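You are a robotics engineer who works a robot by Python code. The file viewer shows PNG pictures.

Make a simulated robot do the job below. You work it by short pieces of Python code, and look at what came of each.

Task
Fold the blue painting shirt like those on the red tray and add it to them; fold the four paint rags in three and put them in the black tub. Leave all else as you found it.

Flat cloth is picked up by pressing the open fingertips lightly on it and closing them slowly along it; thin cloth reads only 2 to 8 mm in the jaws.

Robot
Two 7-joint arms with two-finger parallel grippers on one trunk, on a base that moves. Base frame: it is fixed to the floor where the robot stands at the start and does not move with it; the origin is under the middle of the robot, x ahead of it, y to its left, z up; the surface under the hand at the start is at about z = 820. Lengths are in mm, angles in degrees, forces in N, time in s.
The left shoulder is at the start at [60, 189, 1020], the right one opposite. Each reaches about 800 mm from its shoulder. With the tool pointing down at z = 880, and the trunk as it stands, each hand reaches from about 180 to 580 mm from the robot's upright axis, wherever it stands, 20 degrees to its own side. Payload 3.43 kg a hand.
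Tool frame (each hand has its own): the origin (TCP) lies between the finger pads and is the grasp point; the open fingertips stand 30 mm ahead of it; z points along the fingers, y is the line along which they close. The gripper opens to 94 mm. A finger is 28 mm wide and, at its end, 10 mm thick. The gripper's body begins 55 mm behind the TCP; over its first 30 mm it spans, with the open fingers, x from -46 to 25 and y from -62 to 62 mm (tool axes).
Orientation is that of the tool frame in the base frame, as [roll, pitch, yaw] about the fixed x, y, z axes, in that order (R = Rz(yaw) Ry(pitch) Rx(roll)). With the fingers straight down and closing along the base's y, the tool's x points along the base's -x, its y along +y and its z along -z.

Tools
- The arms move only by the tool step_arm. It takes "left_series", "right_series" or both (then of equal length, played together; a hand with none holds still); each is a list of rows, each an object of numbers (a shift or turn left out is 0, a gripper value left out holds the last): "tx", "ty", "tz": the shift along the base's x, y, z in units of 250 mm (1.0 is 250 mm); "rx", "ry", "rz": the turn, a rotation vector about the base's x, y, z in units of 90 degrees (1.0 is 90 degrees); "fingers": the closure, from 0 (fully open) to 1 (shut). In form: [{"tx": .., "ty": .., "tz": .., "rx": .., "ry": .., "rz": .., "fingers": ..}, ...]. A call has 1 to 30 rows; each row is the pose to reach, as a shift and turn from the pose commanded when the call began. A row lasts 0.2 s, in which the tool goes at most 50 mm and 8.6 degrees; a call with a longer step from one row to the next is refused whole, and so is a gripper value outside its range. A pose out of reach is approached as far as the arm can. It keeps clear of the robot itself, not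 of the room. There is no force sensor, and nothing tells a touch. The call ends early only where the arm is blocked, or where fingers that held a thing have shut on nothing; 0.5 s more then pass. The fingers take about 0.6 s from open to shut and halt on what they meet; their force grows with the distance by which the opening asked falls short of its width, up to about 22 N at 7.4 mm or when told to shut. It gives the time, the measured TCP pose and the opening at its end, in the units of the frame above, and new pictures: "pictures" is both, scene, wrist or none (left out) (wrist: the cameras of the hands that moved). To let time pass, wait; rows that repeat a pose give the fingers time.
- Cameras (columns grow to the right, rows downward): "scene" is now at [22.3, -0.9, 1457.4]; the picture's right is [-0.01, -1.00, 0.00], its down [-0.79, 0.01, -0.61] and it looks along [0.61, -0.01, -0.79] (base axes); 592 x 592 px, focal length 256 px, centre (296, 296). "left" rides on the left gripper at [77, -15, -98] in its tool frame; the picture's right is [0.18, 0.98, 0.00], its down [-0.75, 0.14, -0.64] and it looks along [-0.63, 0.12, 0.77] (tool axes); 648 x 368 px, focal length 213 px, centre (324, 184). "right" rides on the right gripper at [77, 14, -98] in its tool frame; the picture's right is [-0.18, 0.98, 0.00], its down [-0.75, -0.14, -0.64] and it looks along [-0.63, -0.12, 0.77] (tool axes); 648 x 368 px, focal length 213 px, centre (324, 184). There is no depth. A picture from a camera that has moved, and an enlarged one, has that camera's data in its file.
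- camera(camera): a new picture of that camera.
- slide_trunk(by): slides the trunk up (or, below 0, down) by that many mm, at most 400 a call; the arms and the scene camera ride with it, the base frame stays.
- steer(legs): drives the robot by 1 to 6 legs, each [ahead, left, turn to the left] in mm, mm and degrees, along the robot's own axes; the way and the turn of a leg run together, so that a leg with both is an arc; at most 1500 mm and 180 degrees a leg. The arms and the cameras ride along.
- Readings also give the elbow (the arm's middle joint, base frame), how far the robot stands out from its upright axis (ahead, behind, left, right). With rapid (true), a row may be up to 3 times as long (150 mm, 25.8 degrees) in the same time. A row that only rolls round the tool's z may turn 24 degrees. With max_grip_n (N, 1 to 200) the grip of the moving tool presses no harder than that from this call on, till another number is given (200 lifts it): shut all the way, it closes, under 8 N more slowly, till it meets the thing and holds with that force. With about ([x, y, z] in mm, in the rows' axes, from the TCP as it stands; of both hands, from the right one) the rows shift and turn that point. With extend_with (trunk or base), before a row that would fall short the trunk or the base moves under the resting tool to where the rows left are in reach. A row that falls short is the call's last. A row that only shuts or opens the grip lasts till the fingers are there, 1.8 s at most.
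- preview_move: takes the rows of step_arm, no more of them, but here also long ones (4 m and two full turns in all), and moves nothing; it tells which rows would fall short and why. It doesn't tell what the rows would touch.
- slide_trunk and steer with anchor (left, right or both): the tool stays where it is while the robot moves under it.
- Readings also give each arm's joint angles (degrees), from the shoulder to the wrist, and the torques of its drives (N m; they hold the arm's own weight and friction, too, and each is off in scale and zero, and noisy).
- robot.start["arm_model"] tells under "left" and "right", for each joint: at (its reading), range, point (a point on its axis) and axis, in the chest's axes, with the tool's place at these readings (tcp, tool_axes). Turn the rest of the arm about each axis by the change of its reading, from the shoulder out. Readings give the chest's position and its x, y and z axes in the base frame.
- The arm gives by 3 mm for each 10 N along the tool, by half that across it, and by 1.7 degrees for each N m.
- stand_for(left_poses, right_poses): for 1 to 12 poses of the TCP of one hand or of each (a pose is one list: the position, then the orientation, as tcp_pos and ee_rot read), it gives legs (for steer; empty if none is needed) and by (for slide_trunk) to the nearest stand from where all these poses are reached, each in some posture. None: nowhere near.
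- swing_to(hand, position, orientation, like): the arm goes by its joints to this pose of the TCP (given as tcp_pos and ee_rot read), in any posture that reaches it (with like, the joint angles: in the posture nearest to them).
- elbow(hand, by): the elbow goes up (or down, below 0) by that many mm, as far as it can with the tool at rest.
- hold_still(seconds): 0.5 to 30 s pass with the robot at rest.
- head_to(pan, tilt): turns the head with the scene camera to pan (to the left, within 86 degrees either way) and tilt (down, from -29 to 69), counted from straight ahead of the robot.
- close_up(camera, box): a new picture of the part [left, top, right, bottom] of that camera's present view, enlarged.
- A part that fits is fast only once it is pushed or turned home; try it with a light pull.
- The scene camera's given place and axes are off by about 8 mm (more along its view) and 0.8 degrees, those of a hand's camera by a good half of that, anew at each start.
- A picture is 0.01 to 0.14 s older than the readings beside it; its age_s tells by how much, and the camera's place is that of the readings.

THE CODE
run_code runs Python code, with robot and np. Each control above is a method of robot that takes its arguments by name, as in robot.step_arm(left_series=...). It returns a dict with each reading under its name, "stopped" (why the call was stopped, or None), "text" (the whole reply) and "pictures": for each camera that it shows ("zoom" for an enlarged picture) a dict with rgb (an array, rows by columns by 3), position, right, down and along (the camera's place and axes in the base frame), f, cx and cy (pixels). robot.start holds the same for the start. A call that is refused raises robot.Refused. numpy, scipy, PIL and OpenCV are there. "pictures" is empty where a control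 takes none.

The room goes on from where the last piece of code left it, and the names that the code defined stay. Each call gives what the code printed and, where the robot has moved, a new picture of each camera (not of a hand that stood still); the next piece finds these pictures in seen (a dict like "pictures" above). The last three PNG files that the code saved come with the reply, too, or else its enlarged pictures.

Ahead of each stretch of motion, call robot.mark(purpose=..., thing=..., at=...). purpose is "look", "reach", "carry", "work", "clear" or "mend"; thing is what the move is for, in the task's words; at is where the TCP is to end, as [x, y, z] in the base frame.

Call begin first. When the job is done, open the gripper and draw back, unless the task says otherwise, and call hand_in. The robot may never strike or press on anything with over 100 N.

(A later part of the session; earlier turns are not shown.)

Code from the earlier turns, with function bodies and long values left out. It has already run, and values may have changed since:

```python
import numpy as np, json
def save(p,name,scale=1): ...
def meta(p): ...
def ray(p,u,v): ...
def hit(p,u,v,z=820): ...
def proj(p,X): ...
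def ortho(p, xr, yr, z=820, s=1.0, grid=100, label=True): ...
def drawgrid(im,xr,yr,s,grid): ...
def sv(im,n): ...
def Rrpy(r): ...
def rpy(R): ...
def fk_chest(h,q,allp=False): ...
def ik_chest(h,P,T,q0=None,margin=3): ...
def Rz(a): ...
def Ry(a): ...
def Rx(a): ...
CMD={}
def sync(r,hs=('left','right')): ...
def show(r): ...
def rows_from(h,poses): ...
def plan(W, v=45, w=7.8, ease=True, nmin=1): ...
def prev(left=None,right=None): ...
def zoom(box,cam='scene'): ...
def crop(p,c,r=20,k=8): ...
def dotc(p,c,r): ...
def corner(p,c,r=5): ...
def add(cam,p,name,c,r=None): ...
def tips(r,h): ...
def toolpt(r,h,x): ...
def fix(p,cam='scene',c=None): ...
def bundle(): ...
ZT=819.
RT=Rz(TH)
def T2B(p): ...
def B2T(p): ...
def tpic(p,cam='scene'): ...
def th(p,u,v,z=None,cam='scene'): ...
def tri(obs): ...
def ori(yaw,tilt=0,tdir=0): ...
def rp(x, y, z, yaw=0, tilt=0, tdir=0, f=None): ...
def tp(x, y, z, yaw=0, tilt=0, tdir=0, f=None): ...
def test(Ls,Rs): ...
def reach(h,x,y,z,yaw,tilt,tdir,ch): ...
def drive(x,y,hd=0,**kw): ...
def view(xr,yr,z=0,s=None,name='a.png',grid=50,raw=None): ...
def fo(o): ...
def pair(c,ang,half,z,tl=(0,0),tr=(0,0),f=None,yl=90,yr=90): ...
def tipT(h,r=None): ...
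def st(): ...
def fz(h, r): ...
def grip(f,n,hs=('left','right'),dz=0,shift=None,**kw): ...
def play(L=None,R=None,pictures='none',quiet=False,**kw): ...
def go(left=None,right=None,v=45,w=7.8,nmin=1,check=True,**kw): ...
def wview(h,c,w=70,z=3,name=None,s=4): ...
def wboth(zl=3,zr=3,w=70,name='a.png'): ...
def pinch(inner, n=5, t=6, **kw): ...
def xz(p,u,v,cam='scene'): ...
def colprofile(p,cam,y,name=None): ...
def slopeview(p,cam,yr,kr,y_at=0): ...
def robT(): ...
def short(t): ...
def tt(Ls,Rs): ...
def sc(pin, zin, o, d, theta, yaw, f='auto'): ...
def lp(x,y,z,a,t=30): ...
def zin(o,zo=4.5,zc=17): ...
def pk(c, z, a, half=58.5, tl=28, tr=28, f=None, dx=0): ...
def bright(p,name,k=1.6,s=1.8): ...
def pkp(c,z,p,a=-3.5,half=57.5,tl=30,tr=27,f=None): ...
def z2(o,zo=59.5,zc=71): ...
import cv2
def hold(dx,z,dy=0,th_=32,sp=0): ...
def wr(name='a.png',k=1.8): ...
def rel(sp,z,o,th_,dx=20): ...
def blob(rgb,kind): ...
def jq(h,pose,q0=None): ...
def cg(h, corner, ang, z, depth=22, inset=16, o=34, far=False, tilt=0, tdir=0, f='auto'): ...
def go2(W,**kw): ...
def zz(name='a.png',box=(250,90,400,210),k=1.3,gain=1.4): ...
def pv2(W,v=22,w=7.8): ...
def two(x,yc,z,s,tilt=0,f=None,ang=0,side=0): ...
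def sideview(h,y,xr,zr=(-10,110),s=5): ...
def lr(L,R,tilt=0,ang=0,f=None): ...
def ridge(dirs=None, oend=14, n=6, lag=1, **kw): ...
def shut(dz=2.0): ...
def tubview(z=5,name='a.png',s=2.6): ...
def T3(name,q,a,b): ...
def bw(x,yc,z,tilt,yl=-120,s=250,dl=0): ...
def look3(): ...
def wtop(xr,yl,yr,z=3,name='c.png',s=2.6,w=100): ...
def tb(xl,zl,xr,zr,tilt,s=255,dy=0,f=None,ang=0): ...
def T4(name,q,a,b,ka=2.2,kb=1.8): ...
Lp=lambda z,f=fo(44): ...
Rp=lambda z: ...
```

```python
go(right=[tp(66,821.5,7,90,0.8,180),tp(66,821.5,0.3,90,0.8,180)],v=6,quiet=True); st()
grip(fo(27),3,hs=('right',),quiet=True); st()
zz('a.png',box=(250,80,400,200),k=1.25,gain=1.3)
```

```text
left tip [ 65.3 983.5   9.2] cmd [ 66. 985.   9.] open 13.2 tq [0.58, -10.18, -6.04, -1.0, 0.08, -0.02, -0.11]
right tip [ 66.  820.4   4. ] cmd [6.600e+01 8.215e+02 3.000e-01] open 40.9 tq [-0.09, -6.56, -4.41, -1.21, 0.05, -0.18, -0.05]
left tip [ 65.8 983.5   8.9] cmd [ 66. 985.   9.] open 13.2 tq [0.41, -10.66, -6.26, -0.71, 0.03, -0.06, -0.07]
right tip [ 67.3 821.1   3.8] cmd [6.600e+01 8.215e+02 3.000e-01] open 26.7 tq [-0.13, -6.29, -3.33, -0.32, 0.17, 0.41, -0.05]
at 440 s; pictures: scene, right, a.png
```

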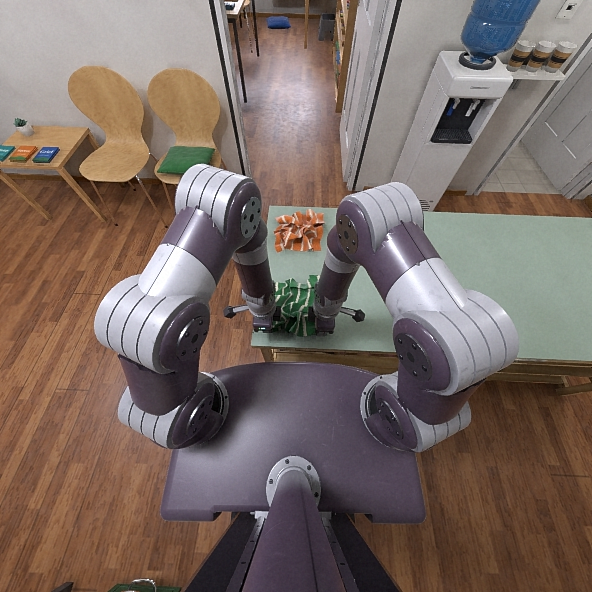

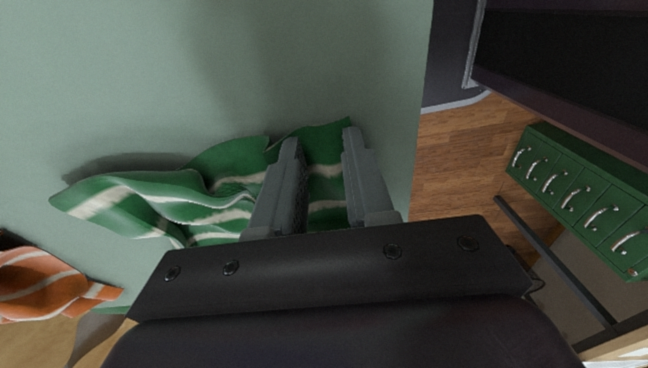

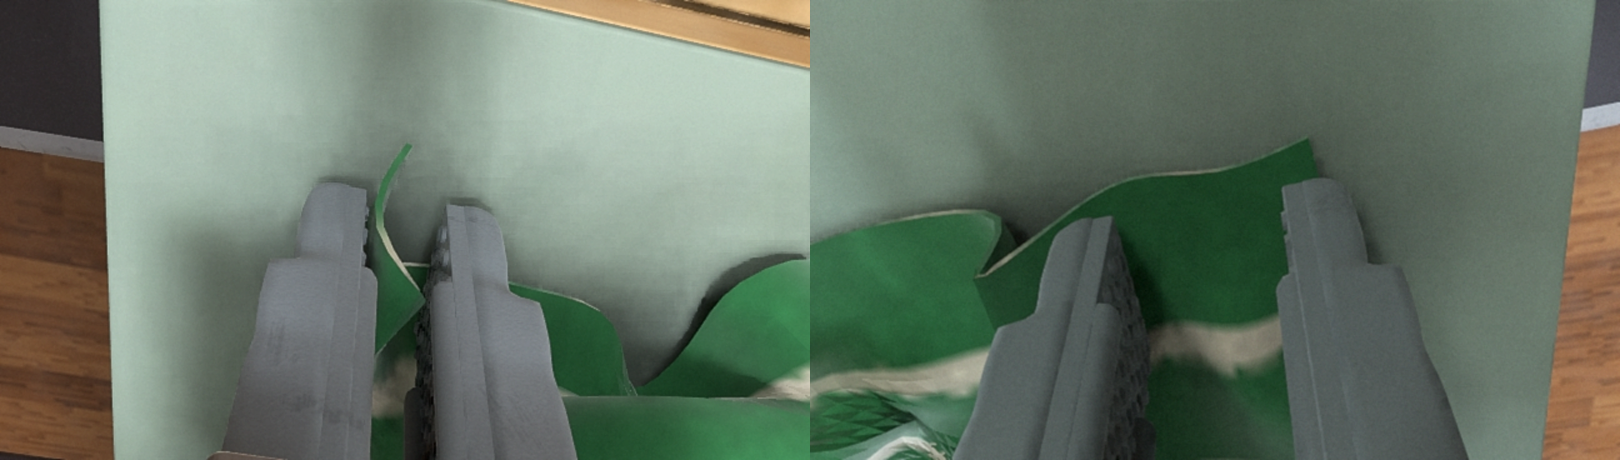

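```python
grip(fo(13),4,hs=('right',),quiet=True); st()
zz('a.png',box=(250,80,400,200),k=1.25,gain=1.3)
```

```text
left tip [ 65.7 983.5   9. ] cmd [ 66. 985.   9.] open 13.2 tq [0.36, -10.97, -6.13, -0.89, 0.04, -0.07, -0.08]
right tip [ 67.2 821.1   3.8] cmd [6.600e+01 8.215e+02 3.000e-01] open 13.5 tq [-0.08, -5.79, -3.76, -0.08, 0.03, 0.32, 0.03]
at 442 s; pictures: scene, right, a.png
```

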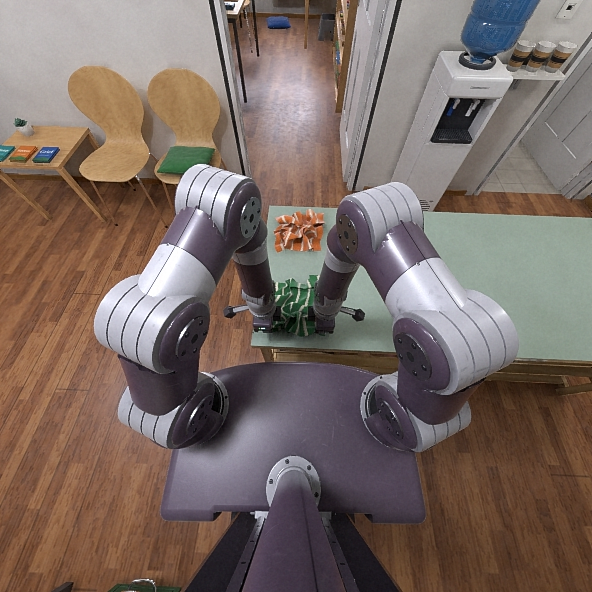

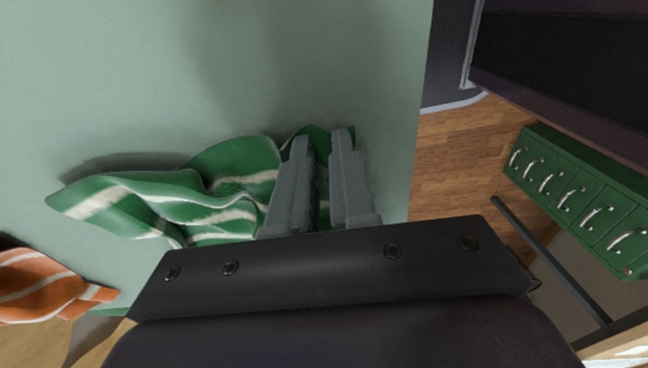

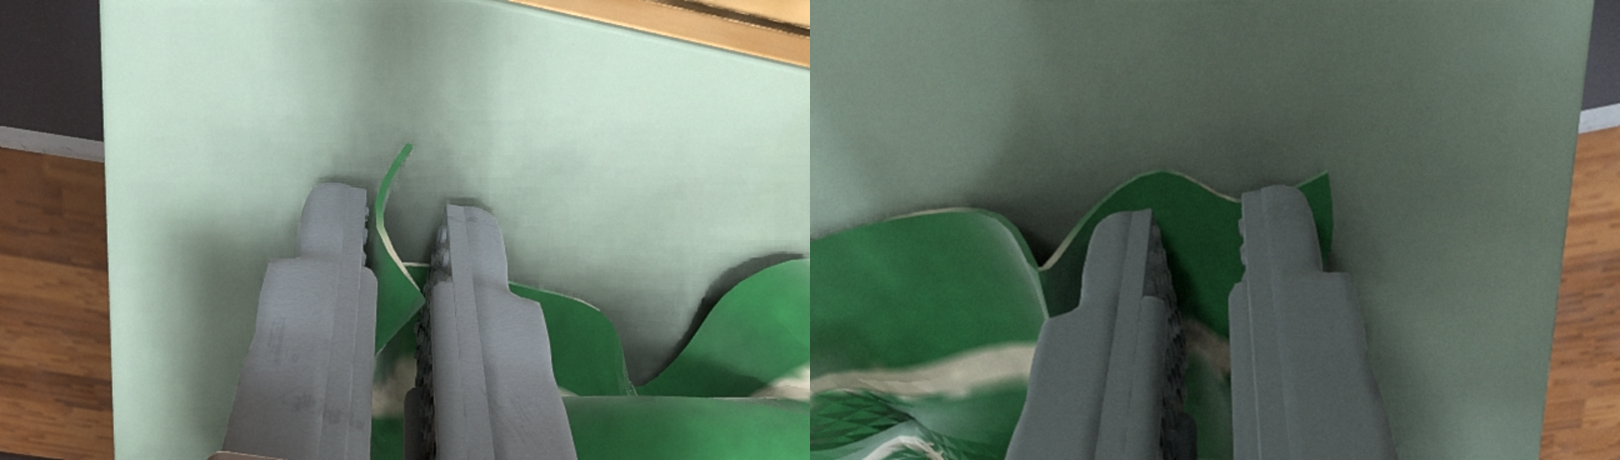

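```python
robot.mark(purpose='work',thing='green paint rag',at=T2B([70,900,ZT+65]).tolist())
P,R,f=CMD['right']; PL,RL,fl=CMD['left']
play([(PL,RL,fo(8)),(PL,RL,fo(3)),(PL,RL,1.0)],[(P+[0,0,0.3],R,fo(8)),(P+[0,0,1.0],R,fo(3)),(P+[0,0,2],R,1.0)],quiet=True); st()
go2([(tp(68,992,36,-90,0,0),tp(66,815,30,90,0,0))],v=12,quiet=True); st()
zz('a.png',box=(250,80,400,200),k=1.25,gain=1.3)
```

```text
left tip [ 66.  983.5   9.7] cmd [ 66. 985.   9.] open 5.0 tq [0.45, -9.61, -6.05, -0.79, -0.01, -0.17, -0.03]
right tip [ 66.8 821.    3.9] cmd [ 66.  821.5   2.3] open 2.3 tq [0.13, -7.99, -5.0, -1.04, 0.13, 0.15, -0.07]
left tip [ 67.9 990.5  35.8] cmd [ 68. 992.  36.] open 3.0 tq [0.14, -9.57, -6.56, -1.29, 0.0, 0.0, -0.05]
right tip [ 66.1 813.5  29.9] cmd [ 66. 815.  30.] open 2.0 tq [0.25, -8.86, -6.47, -1.73, -0.02, 0.11, -0.02]
at 445 s; pictures: scene, right, left, a.png
```

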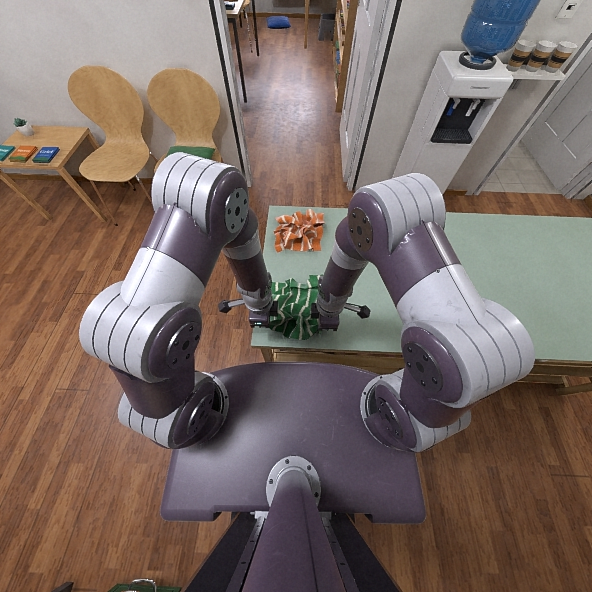

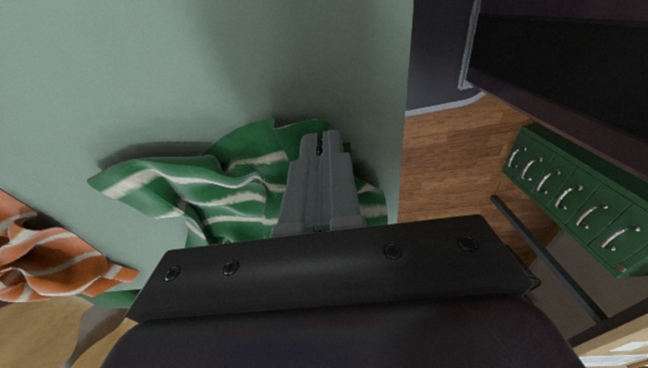

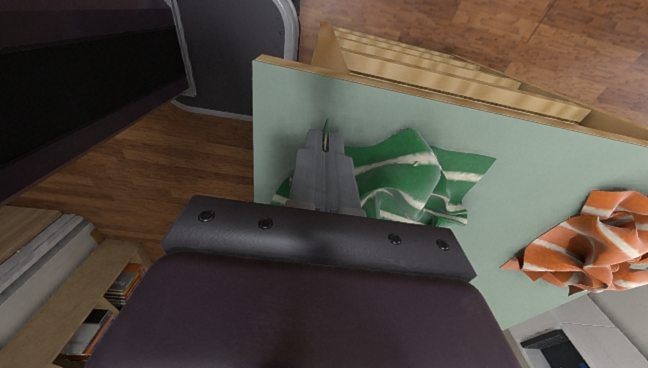

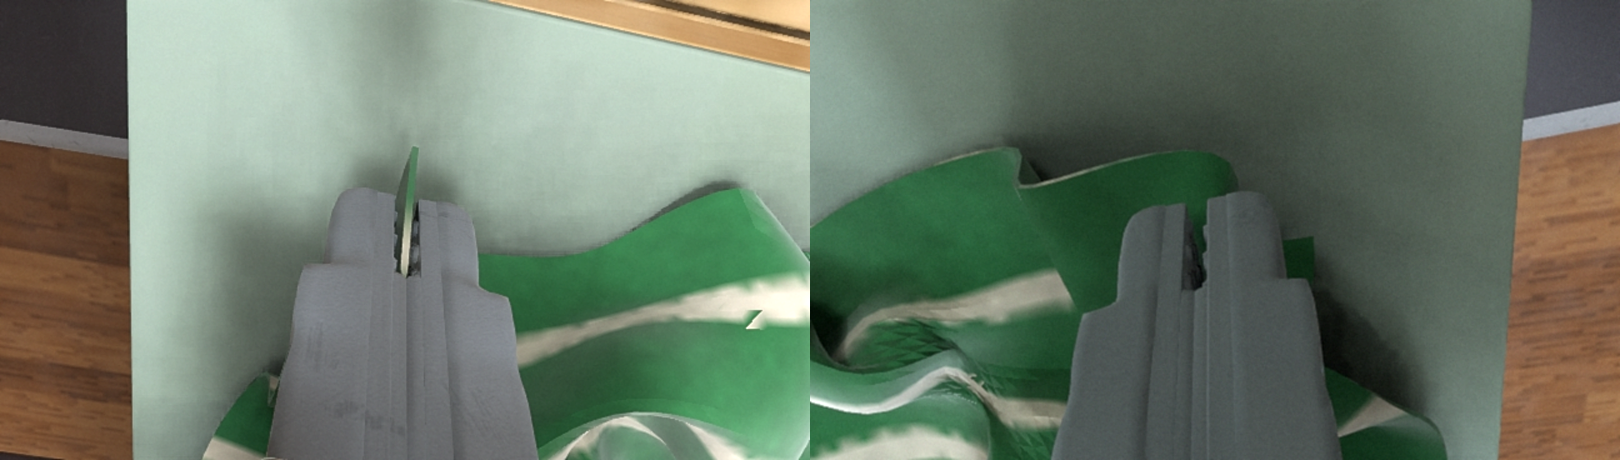

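```python
robot.mark(purpose='work',thing='green paint rag',at=T2B([110,895,ZT+340]).tolist())
W=[two(85,900,110,205,3),two(105,897,210,225,12),two(115,895,312,236,20)]
print(pv2(W))
go2(W,v=28,quiet=True); st()
look3(); wr('b.png',1.6)
```

```text
(15, 'every row is in reach')
left tip [ 114.7 1012.2  312. ] cmd [ 115. 1013.  312.] open 2.6 tq [0.32, -4.26, -5.83, -4.97, -0.07, -0.53, -0.07]
right tip [114.9 775.5 311.6] cmd [115. 777. 312.] open 2.0 tq [0.06, -3.52, -5.35, -5.04, -0.05, -0.36, -0.05]
at 451 s; pictures: scene, right, left, a.png, b.png
```

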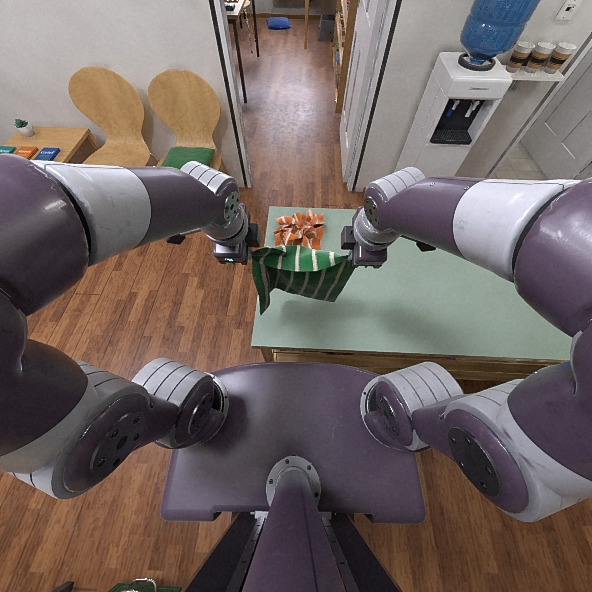

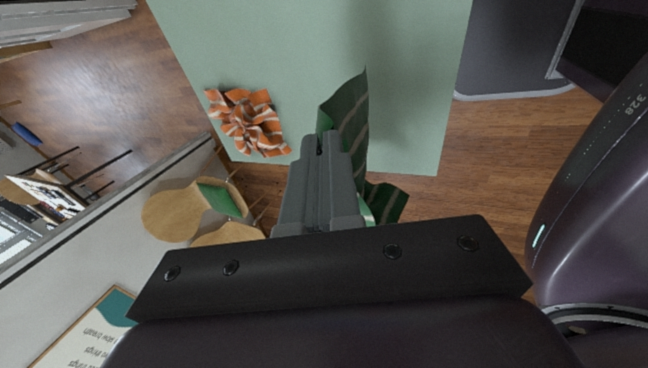

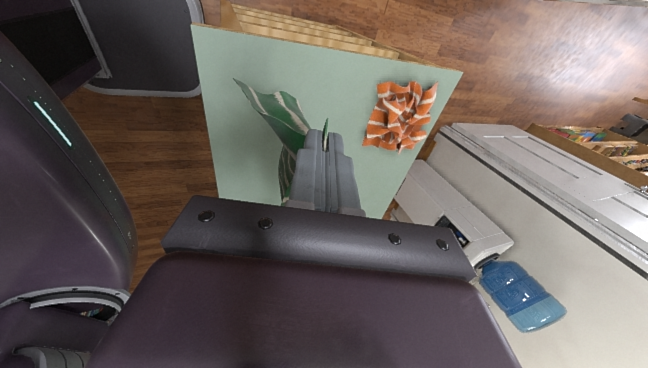

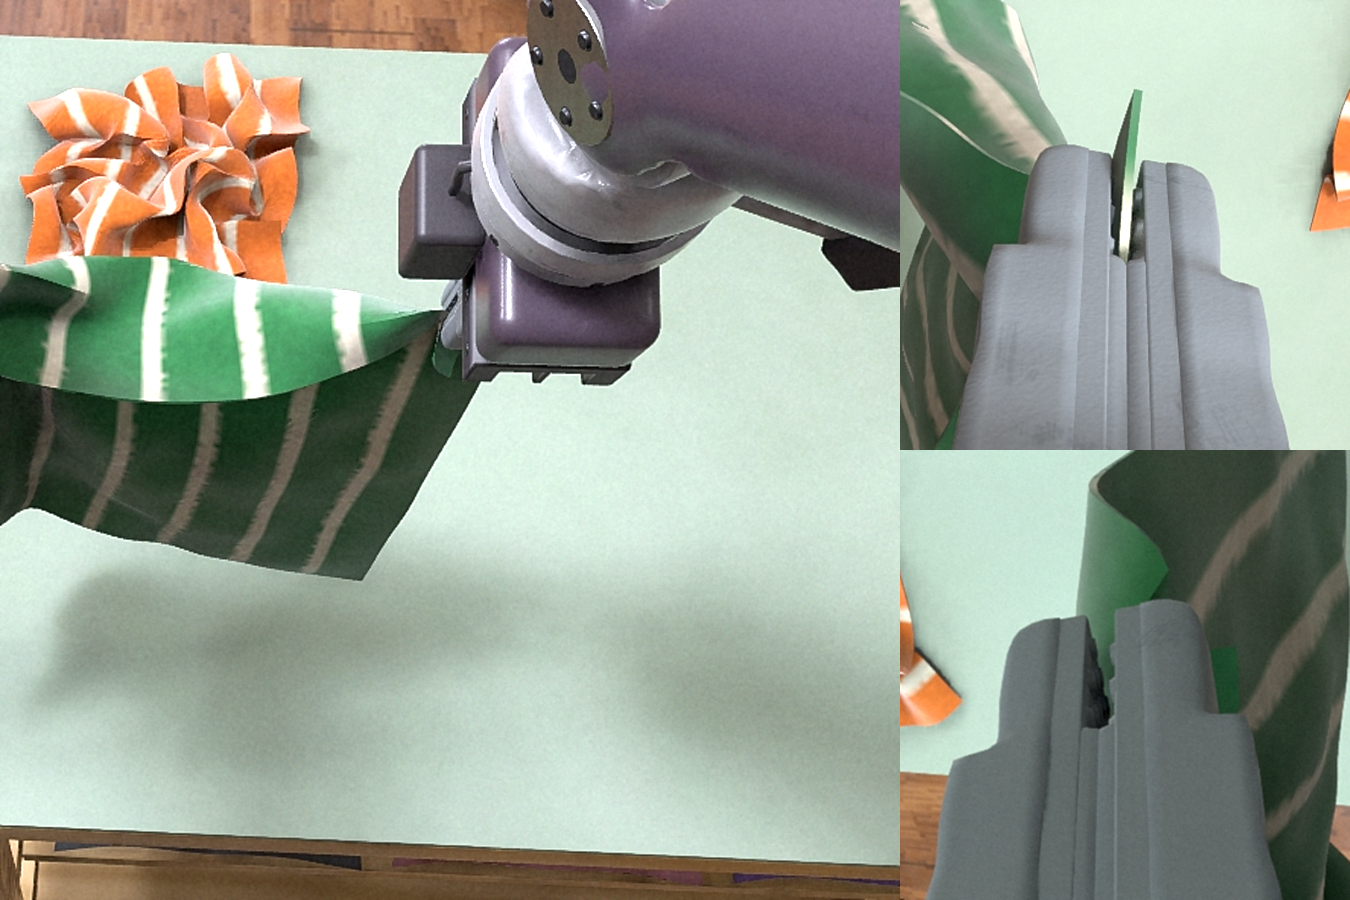

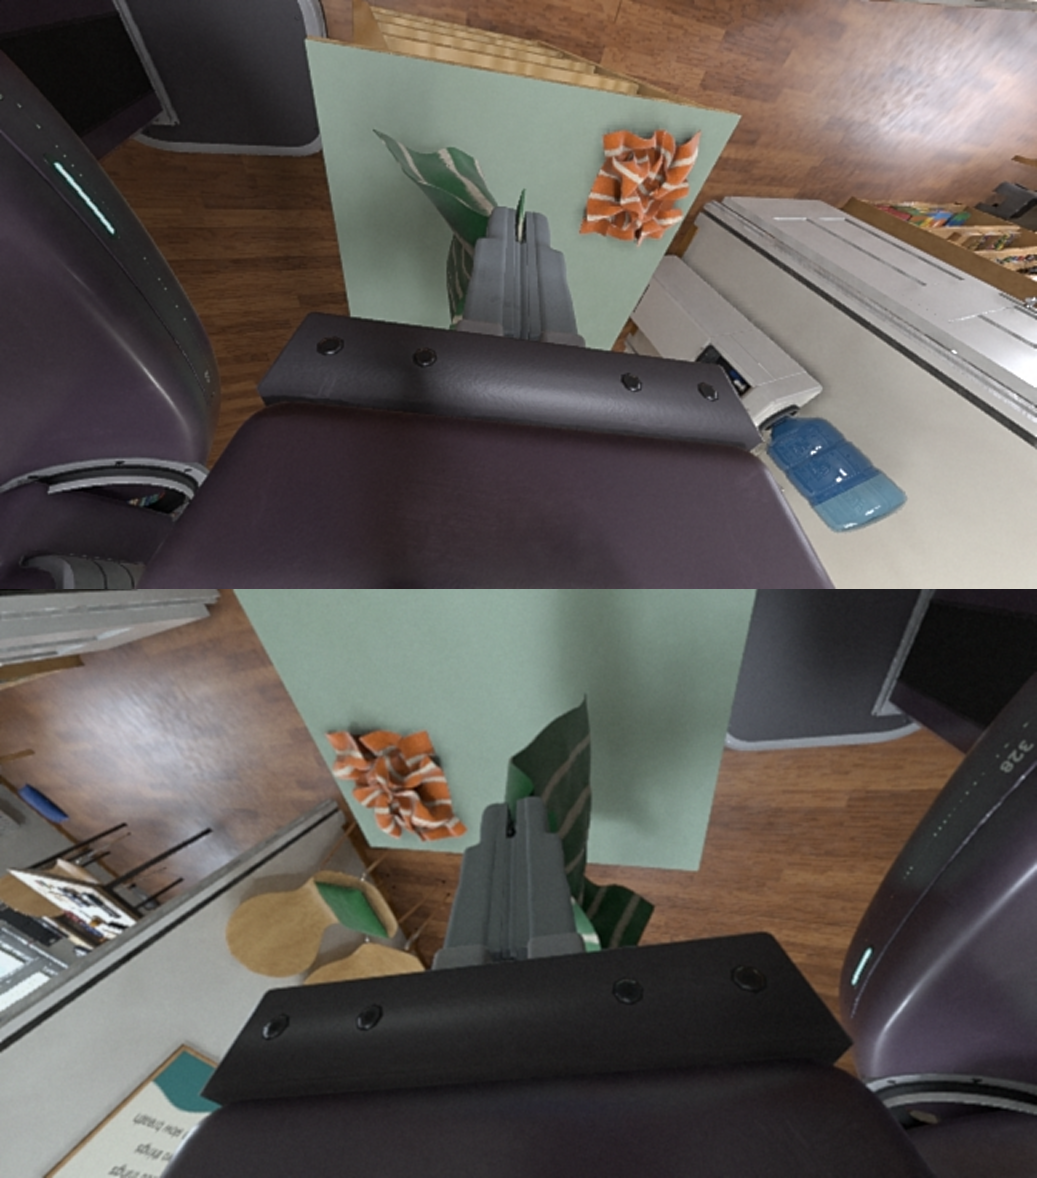

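```python
go2([two(115,895,312,252,20)],v=6,quiet=True); st()
p=zoom((235,220,375,330)); sv(np.clip(cv2.resize(p['rgb'],None,fx=2.2,fy=2.2,interpolation=cv2.INTER_CUBIC)*1.4,0,255).astype(np.uint8),'a.png')
zz('b.png',box=(220,60,400,220),k=1.25,gain=1.3)
```

```text
left tip [ 114.6 1020.   312.5] cmd [ 115. 1021.  312.] open 2.6 tq [0.19, -4.24, -5.87, -5.17, -0.26, -0.34, -0.05]
right tip [114.2 768.2 311.7] cmd [115. 769. 312.] open 2.0 tq [-0.06, -3.23, -5.42, -4.75, -0.22, -0.38, -0.01]
at 453 s; pictures: scene, right, left, a.png, b.png
```

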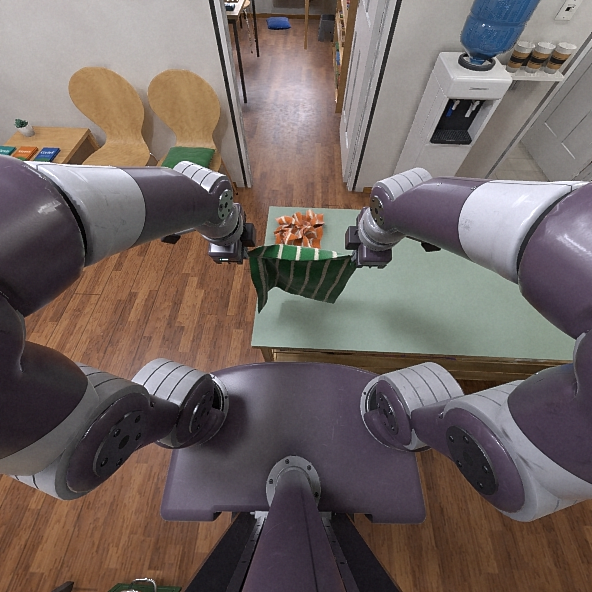

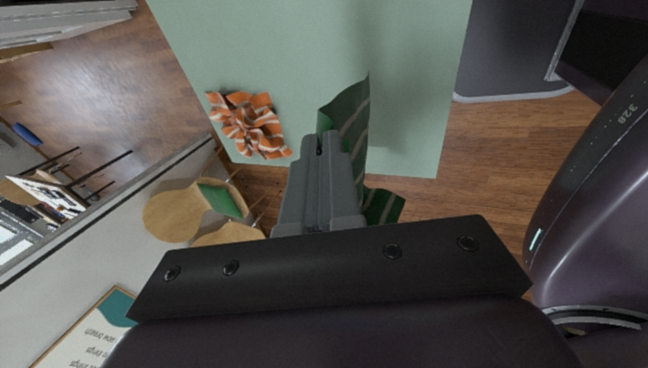

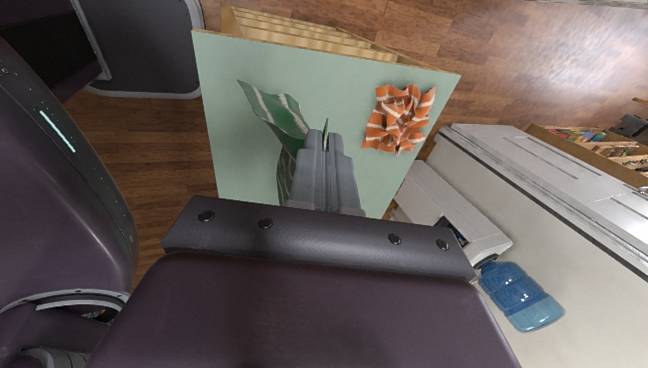

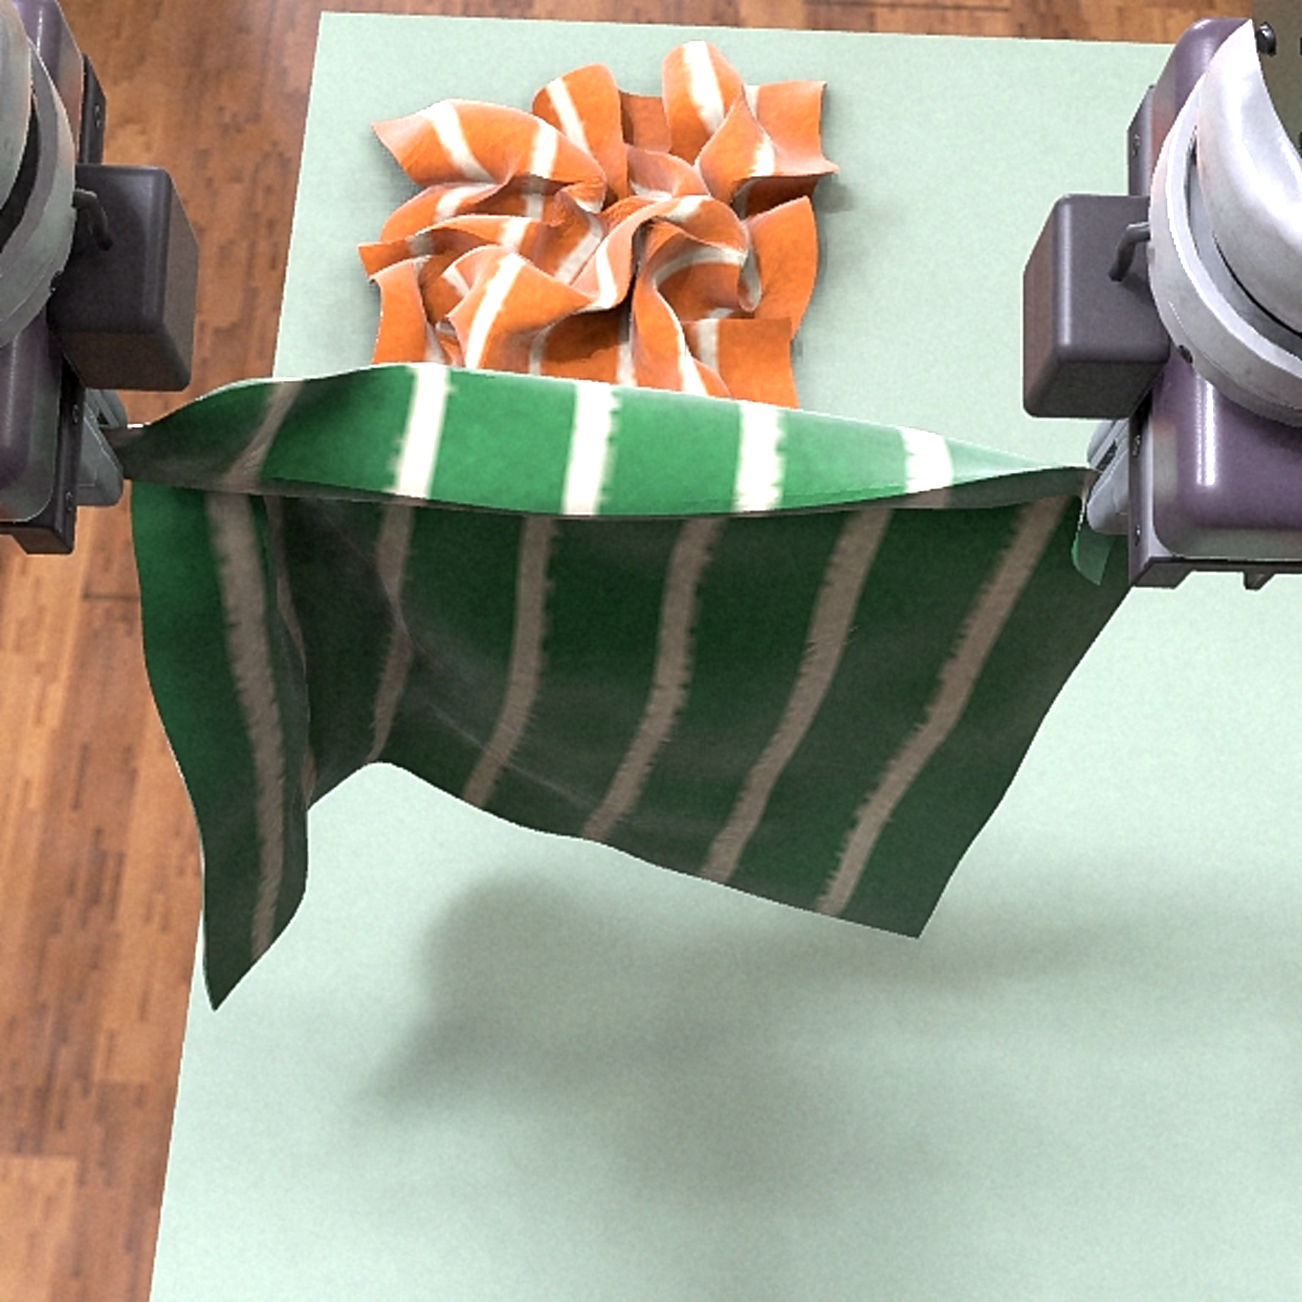

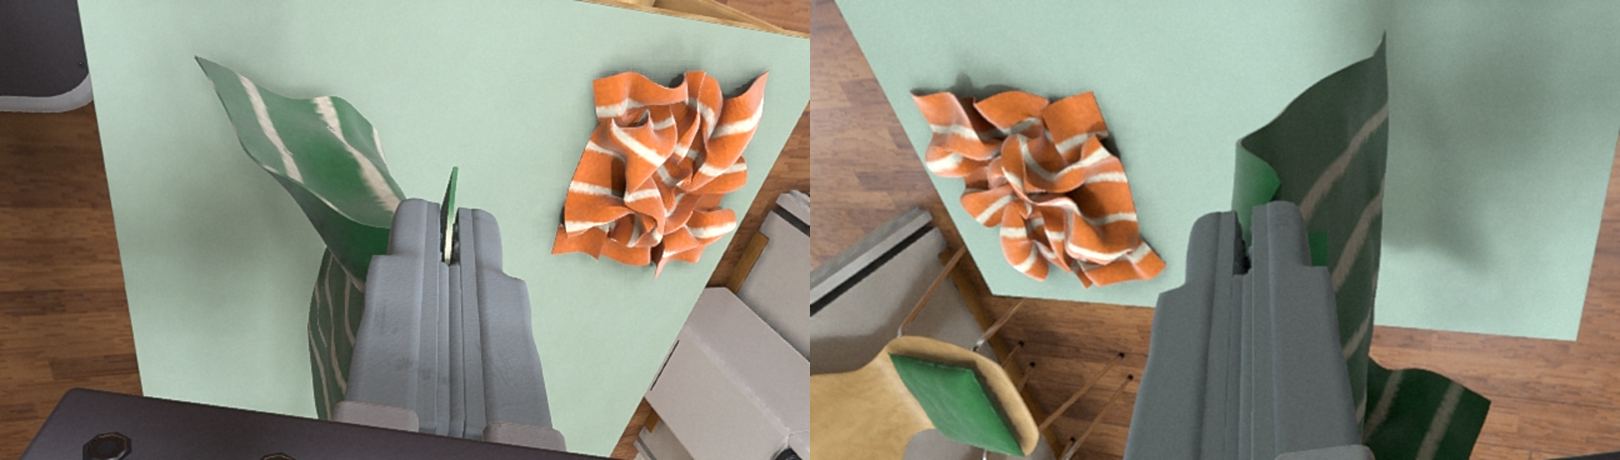

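```python
robot.mark(purpose='mend',thing='green paint rag, left corner',at=T2B([105,1035,ZT+340]).tolist())
P,R,f=CMD['left']; d=RT@np.array([0,1.,0])
play([(P,R,1.0)]*2+[(P+d*14*(i+1)/4,R,1.0) for i in range(4)],None,quiet=True,max_grip_n=2); st()
def hang(name='a.png'):
    p=zoom((230,220,375,330)); A=np.clip(cv2.resize(p['rgb'],None,fx=1.6,fy=1.6,interpolation=cv2.INTER_CUBIC)*1.4,0,255).astype(np.uint8)
    B=np.vstack([np.clip(cv2.resize(zoom((255,70,385,200),h)['rgb'][:,140:508],(A.shape[0]//2,A.shape[0]//2),interpolation=cv2.INTER_CUBIC)*1.3,0,255).astype(np.uint8) for h in('left','right')])
    sv(np.hstack([A[:B.shape[0]],B]),name); return p
hang()
```

```text
left tip [ 114.7 1033.4  312.1] cmd [ 115. 1035.  312.] open 3.6 tq [0.61, -4.53, -5.57, -5.12, -0.39, -0.26, -0.05]
right tip [114.3 768.7 311.7] cmd [115. 769. 312.] open 2.0 tq [0.83, -3.62, -5.23, -4.82, -0.34, -0.15, -0.05]
at 456 s; pictures: scene, left, a.png
```

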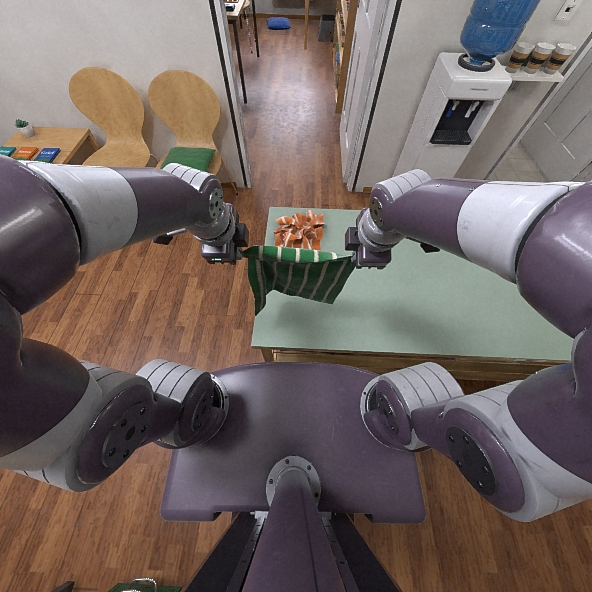

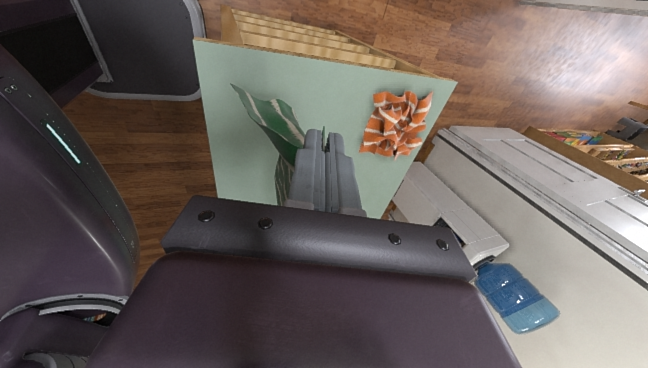

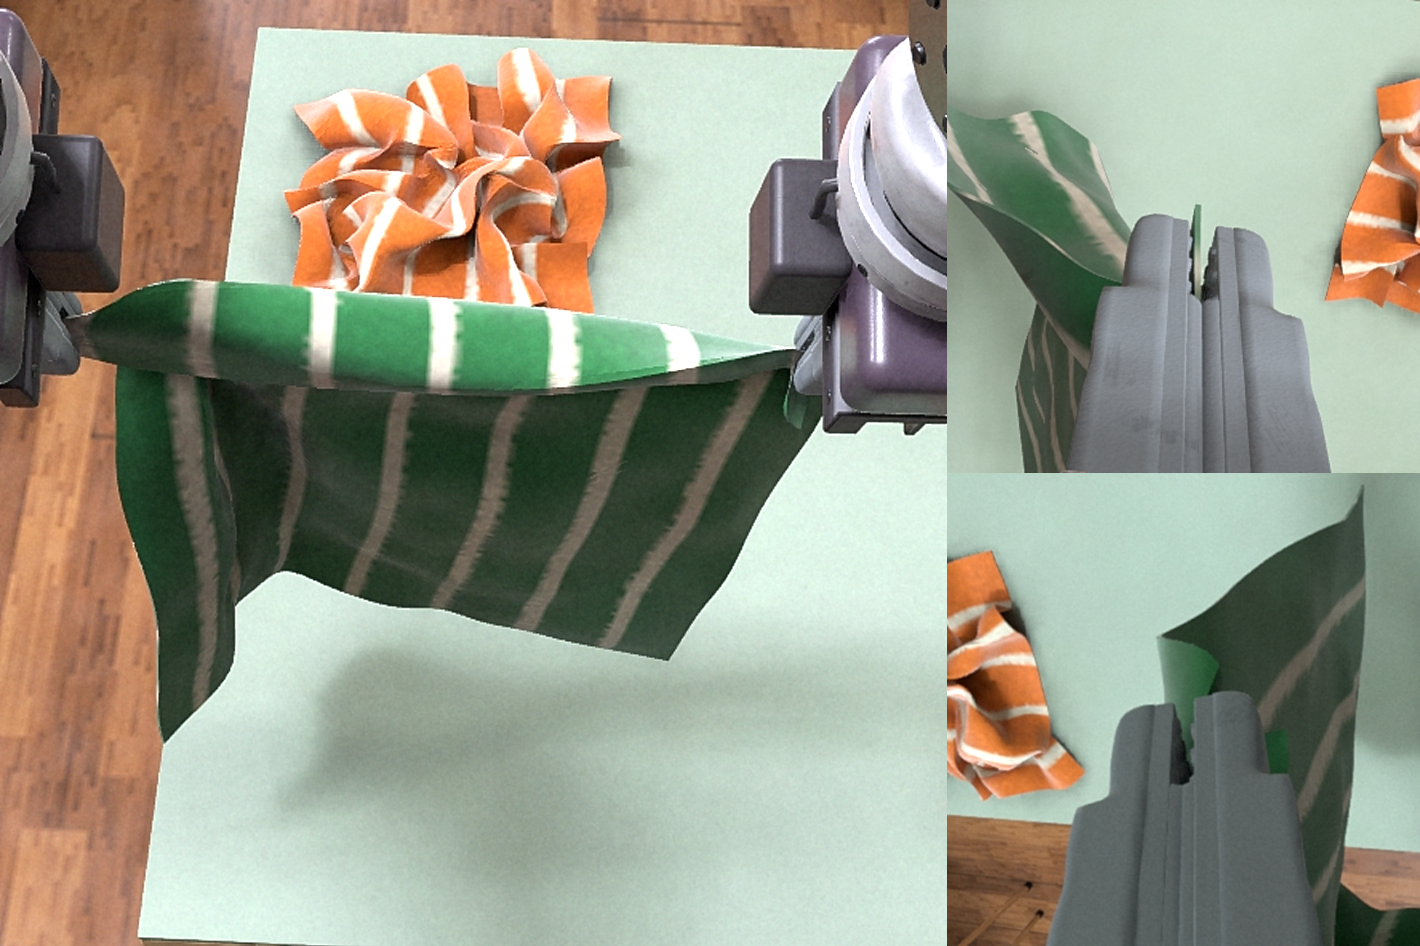

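```python
P,R,f=CMD['left']; d=RT@np.array([0,1.,0])
play([(P-d*1.5,R,1.0),(P-d*3,R,1.0)],None,quiet=True,max_grip_n=200); st()
robot.mark(purpose='carry',thing='green paint rag',at=T2B([135,600,ZT+340]).tolist())
r=drive(-220,590); st(); hang()
```

```text
left tip [ 114.7 1031.1  312.3] cmd [ 115. 1032.  312.] open 2.6 tq [0.97, -4.15, -5.79, -5.06, -0.07, -0.46, -0.1]
right tip [114.3 768.2 311.6] cmd [115. 769. 312.] open 2.0 tq [0.44, -3.46, -5.44, -5.0, -0.22, -0.26, -0.04]
t 459.8 stop None | base [220.6, 566.7, -10.1] chest z 1157.4
  left [588.8, 633.6, 1159.4] [160.0, -0.2, 78.9] open 2.6 q [-14.2, -13.1, 6.9, 130.0, -7.6, 36.9, -71.8]
  right [537.4, 376.2, 1158.7] [-159.9, 0.1, -101.1] open 2.0 q [-15.9, -19.5, 16.5, 125.5, -9.2, 38.5, -66.7]
table pose [-2.197e+02  5.924e+02 -1.000e-01]
left tip [139.9 723.7 312.2] cmd [139.9 723.7 312.2] open 2.6 tq [0.52, -4.18, -5.68, -5.11, -0.15, -0.4, -0.06]
right tip [132.7 461.2 311.5] cmd [132.7 461.2 311.5] open 2.0 tq [0.36, -3.65, -5.44, -5.0, -0.07, -0.35, -0.09]
at 461 s; pictures: scene, right, left, a.png
```

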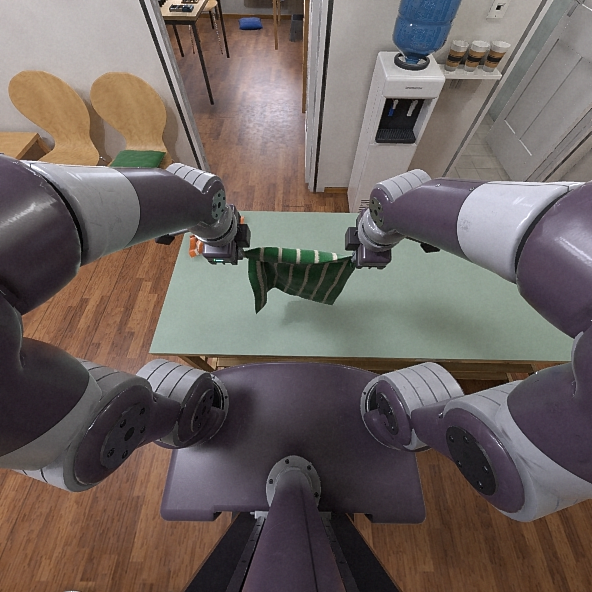

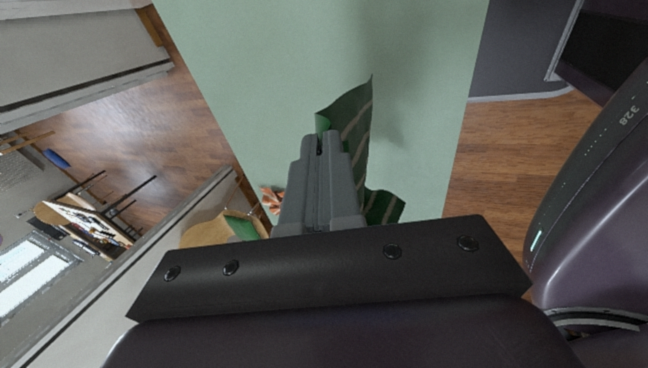

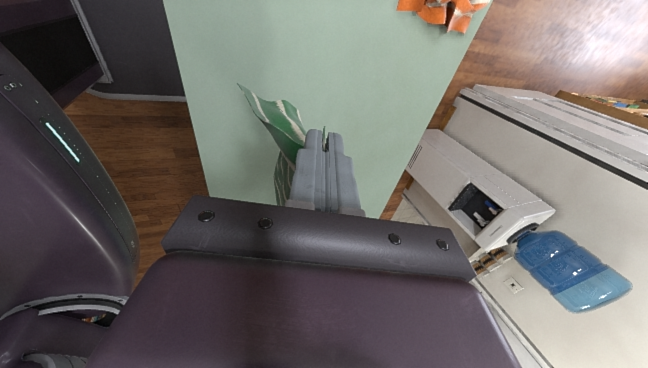

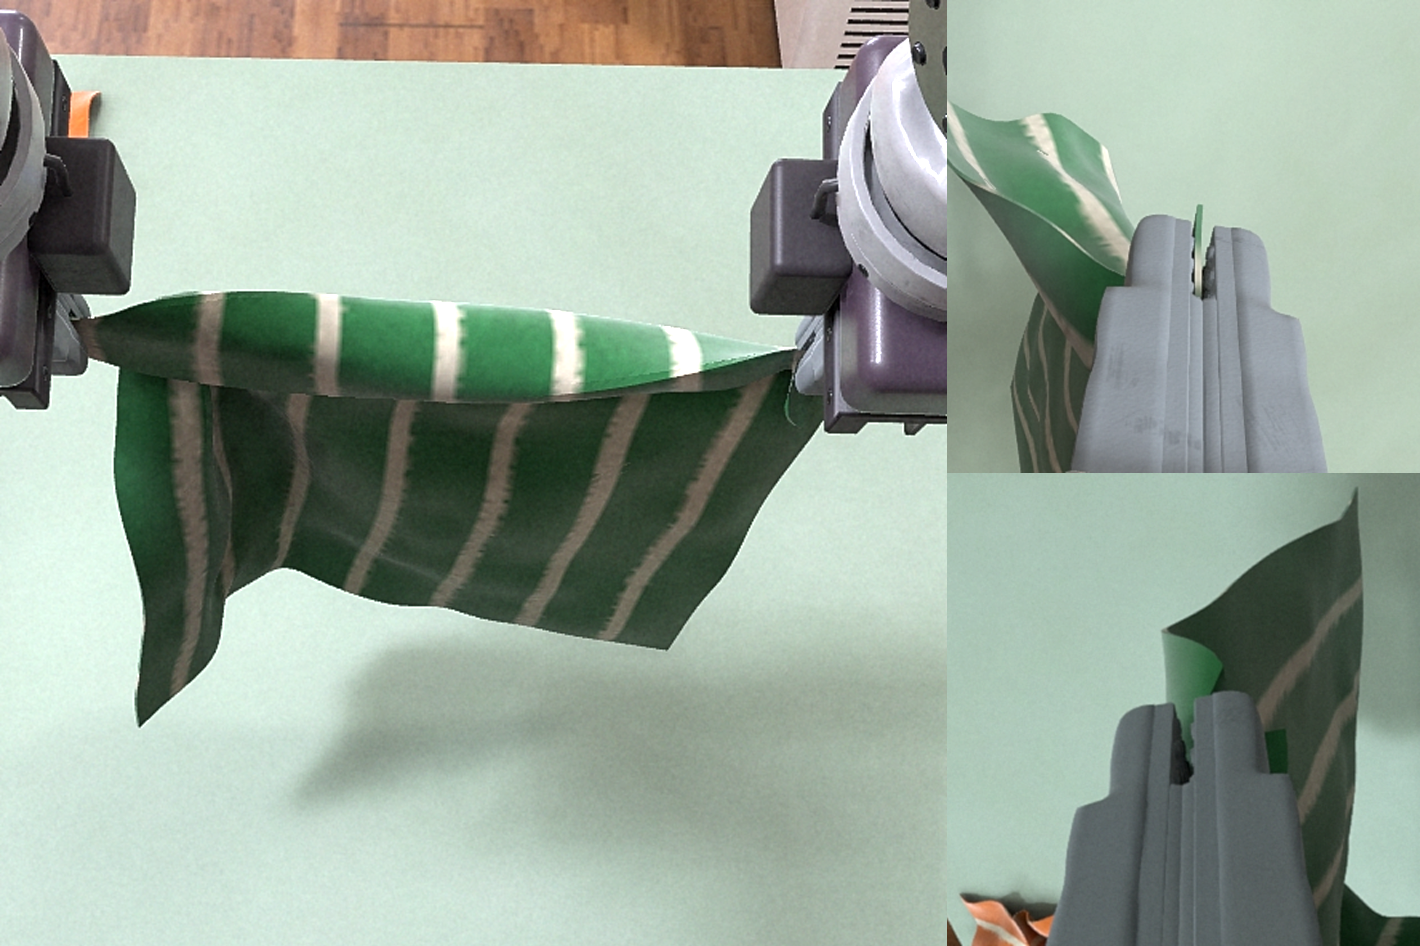

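```python
robot.mark(purpose='work',thing='green paint rag, first fold',at=T2B([345,575,ZT+120]).tolist())
S=261
W=[two(150,592,280,S,20),two(200,583,228,S,20),two(262,577,172,S,20)]
print(pv2(W)); go2(W,v=24,quiet=True); st()
Z=view((20,330),(390,780),z=3,name='a.png',raw='b.png')
```

```text
(10, 'every row is in reach')
left tip [262.7 708.2 171.1] cmd [262.  707.5 172. ] open 2.6 tq [0.44, -10.85, -8.27, -4.02, 0.03, -0.34, -0.11]
right tip [262.4 447.6 171.5] cmd [262.  446.5 172. ] open 2.0 tq [0.23, -9.97, -8.04, -3.97, 0.03, -0.29, -0.06]
at 466 s; pictures: scene, right, left, a.png, b.png
```

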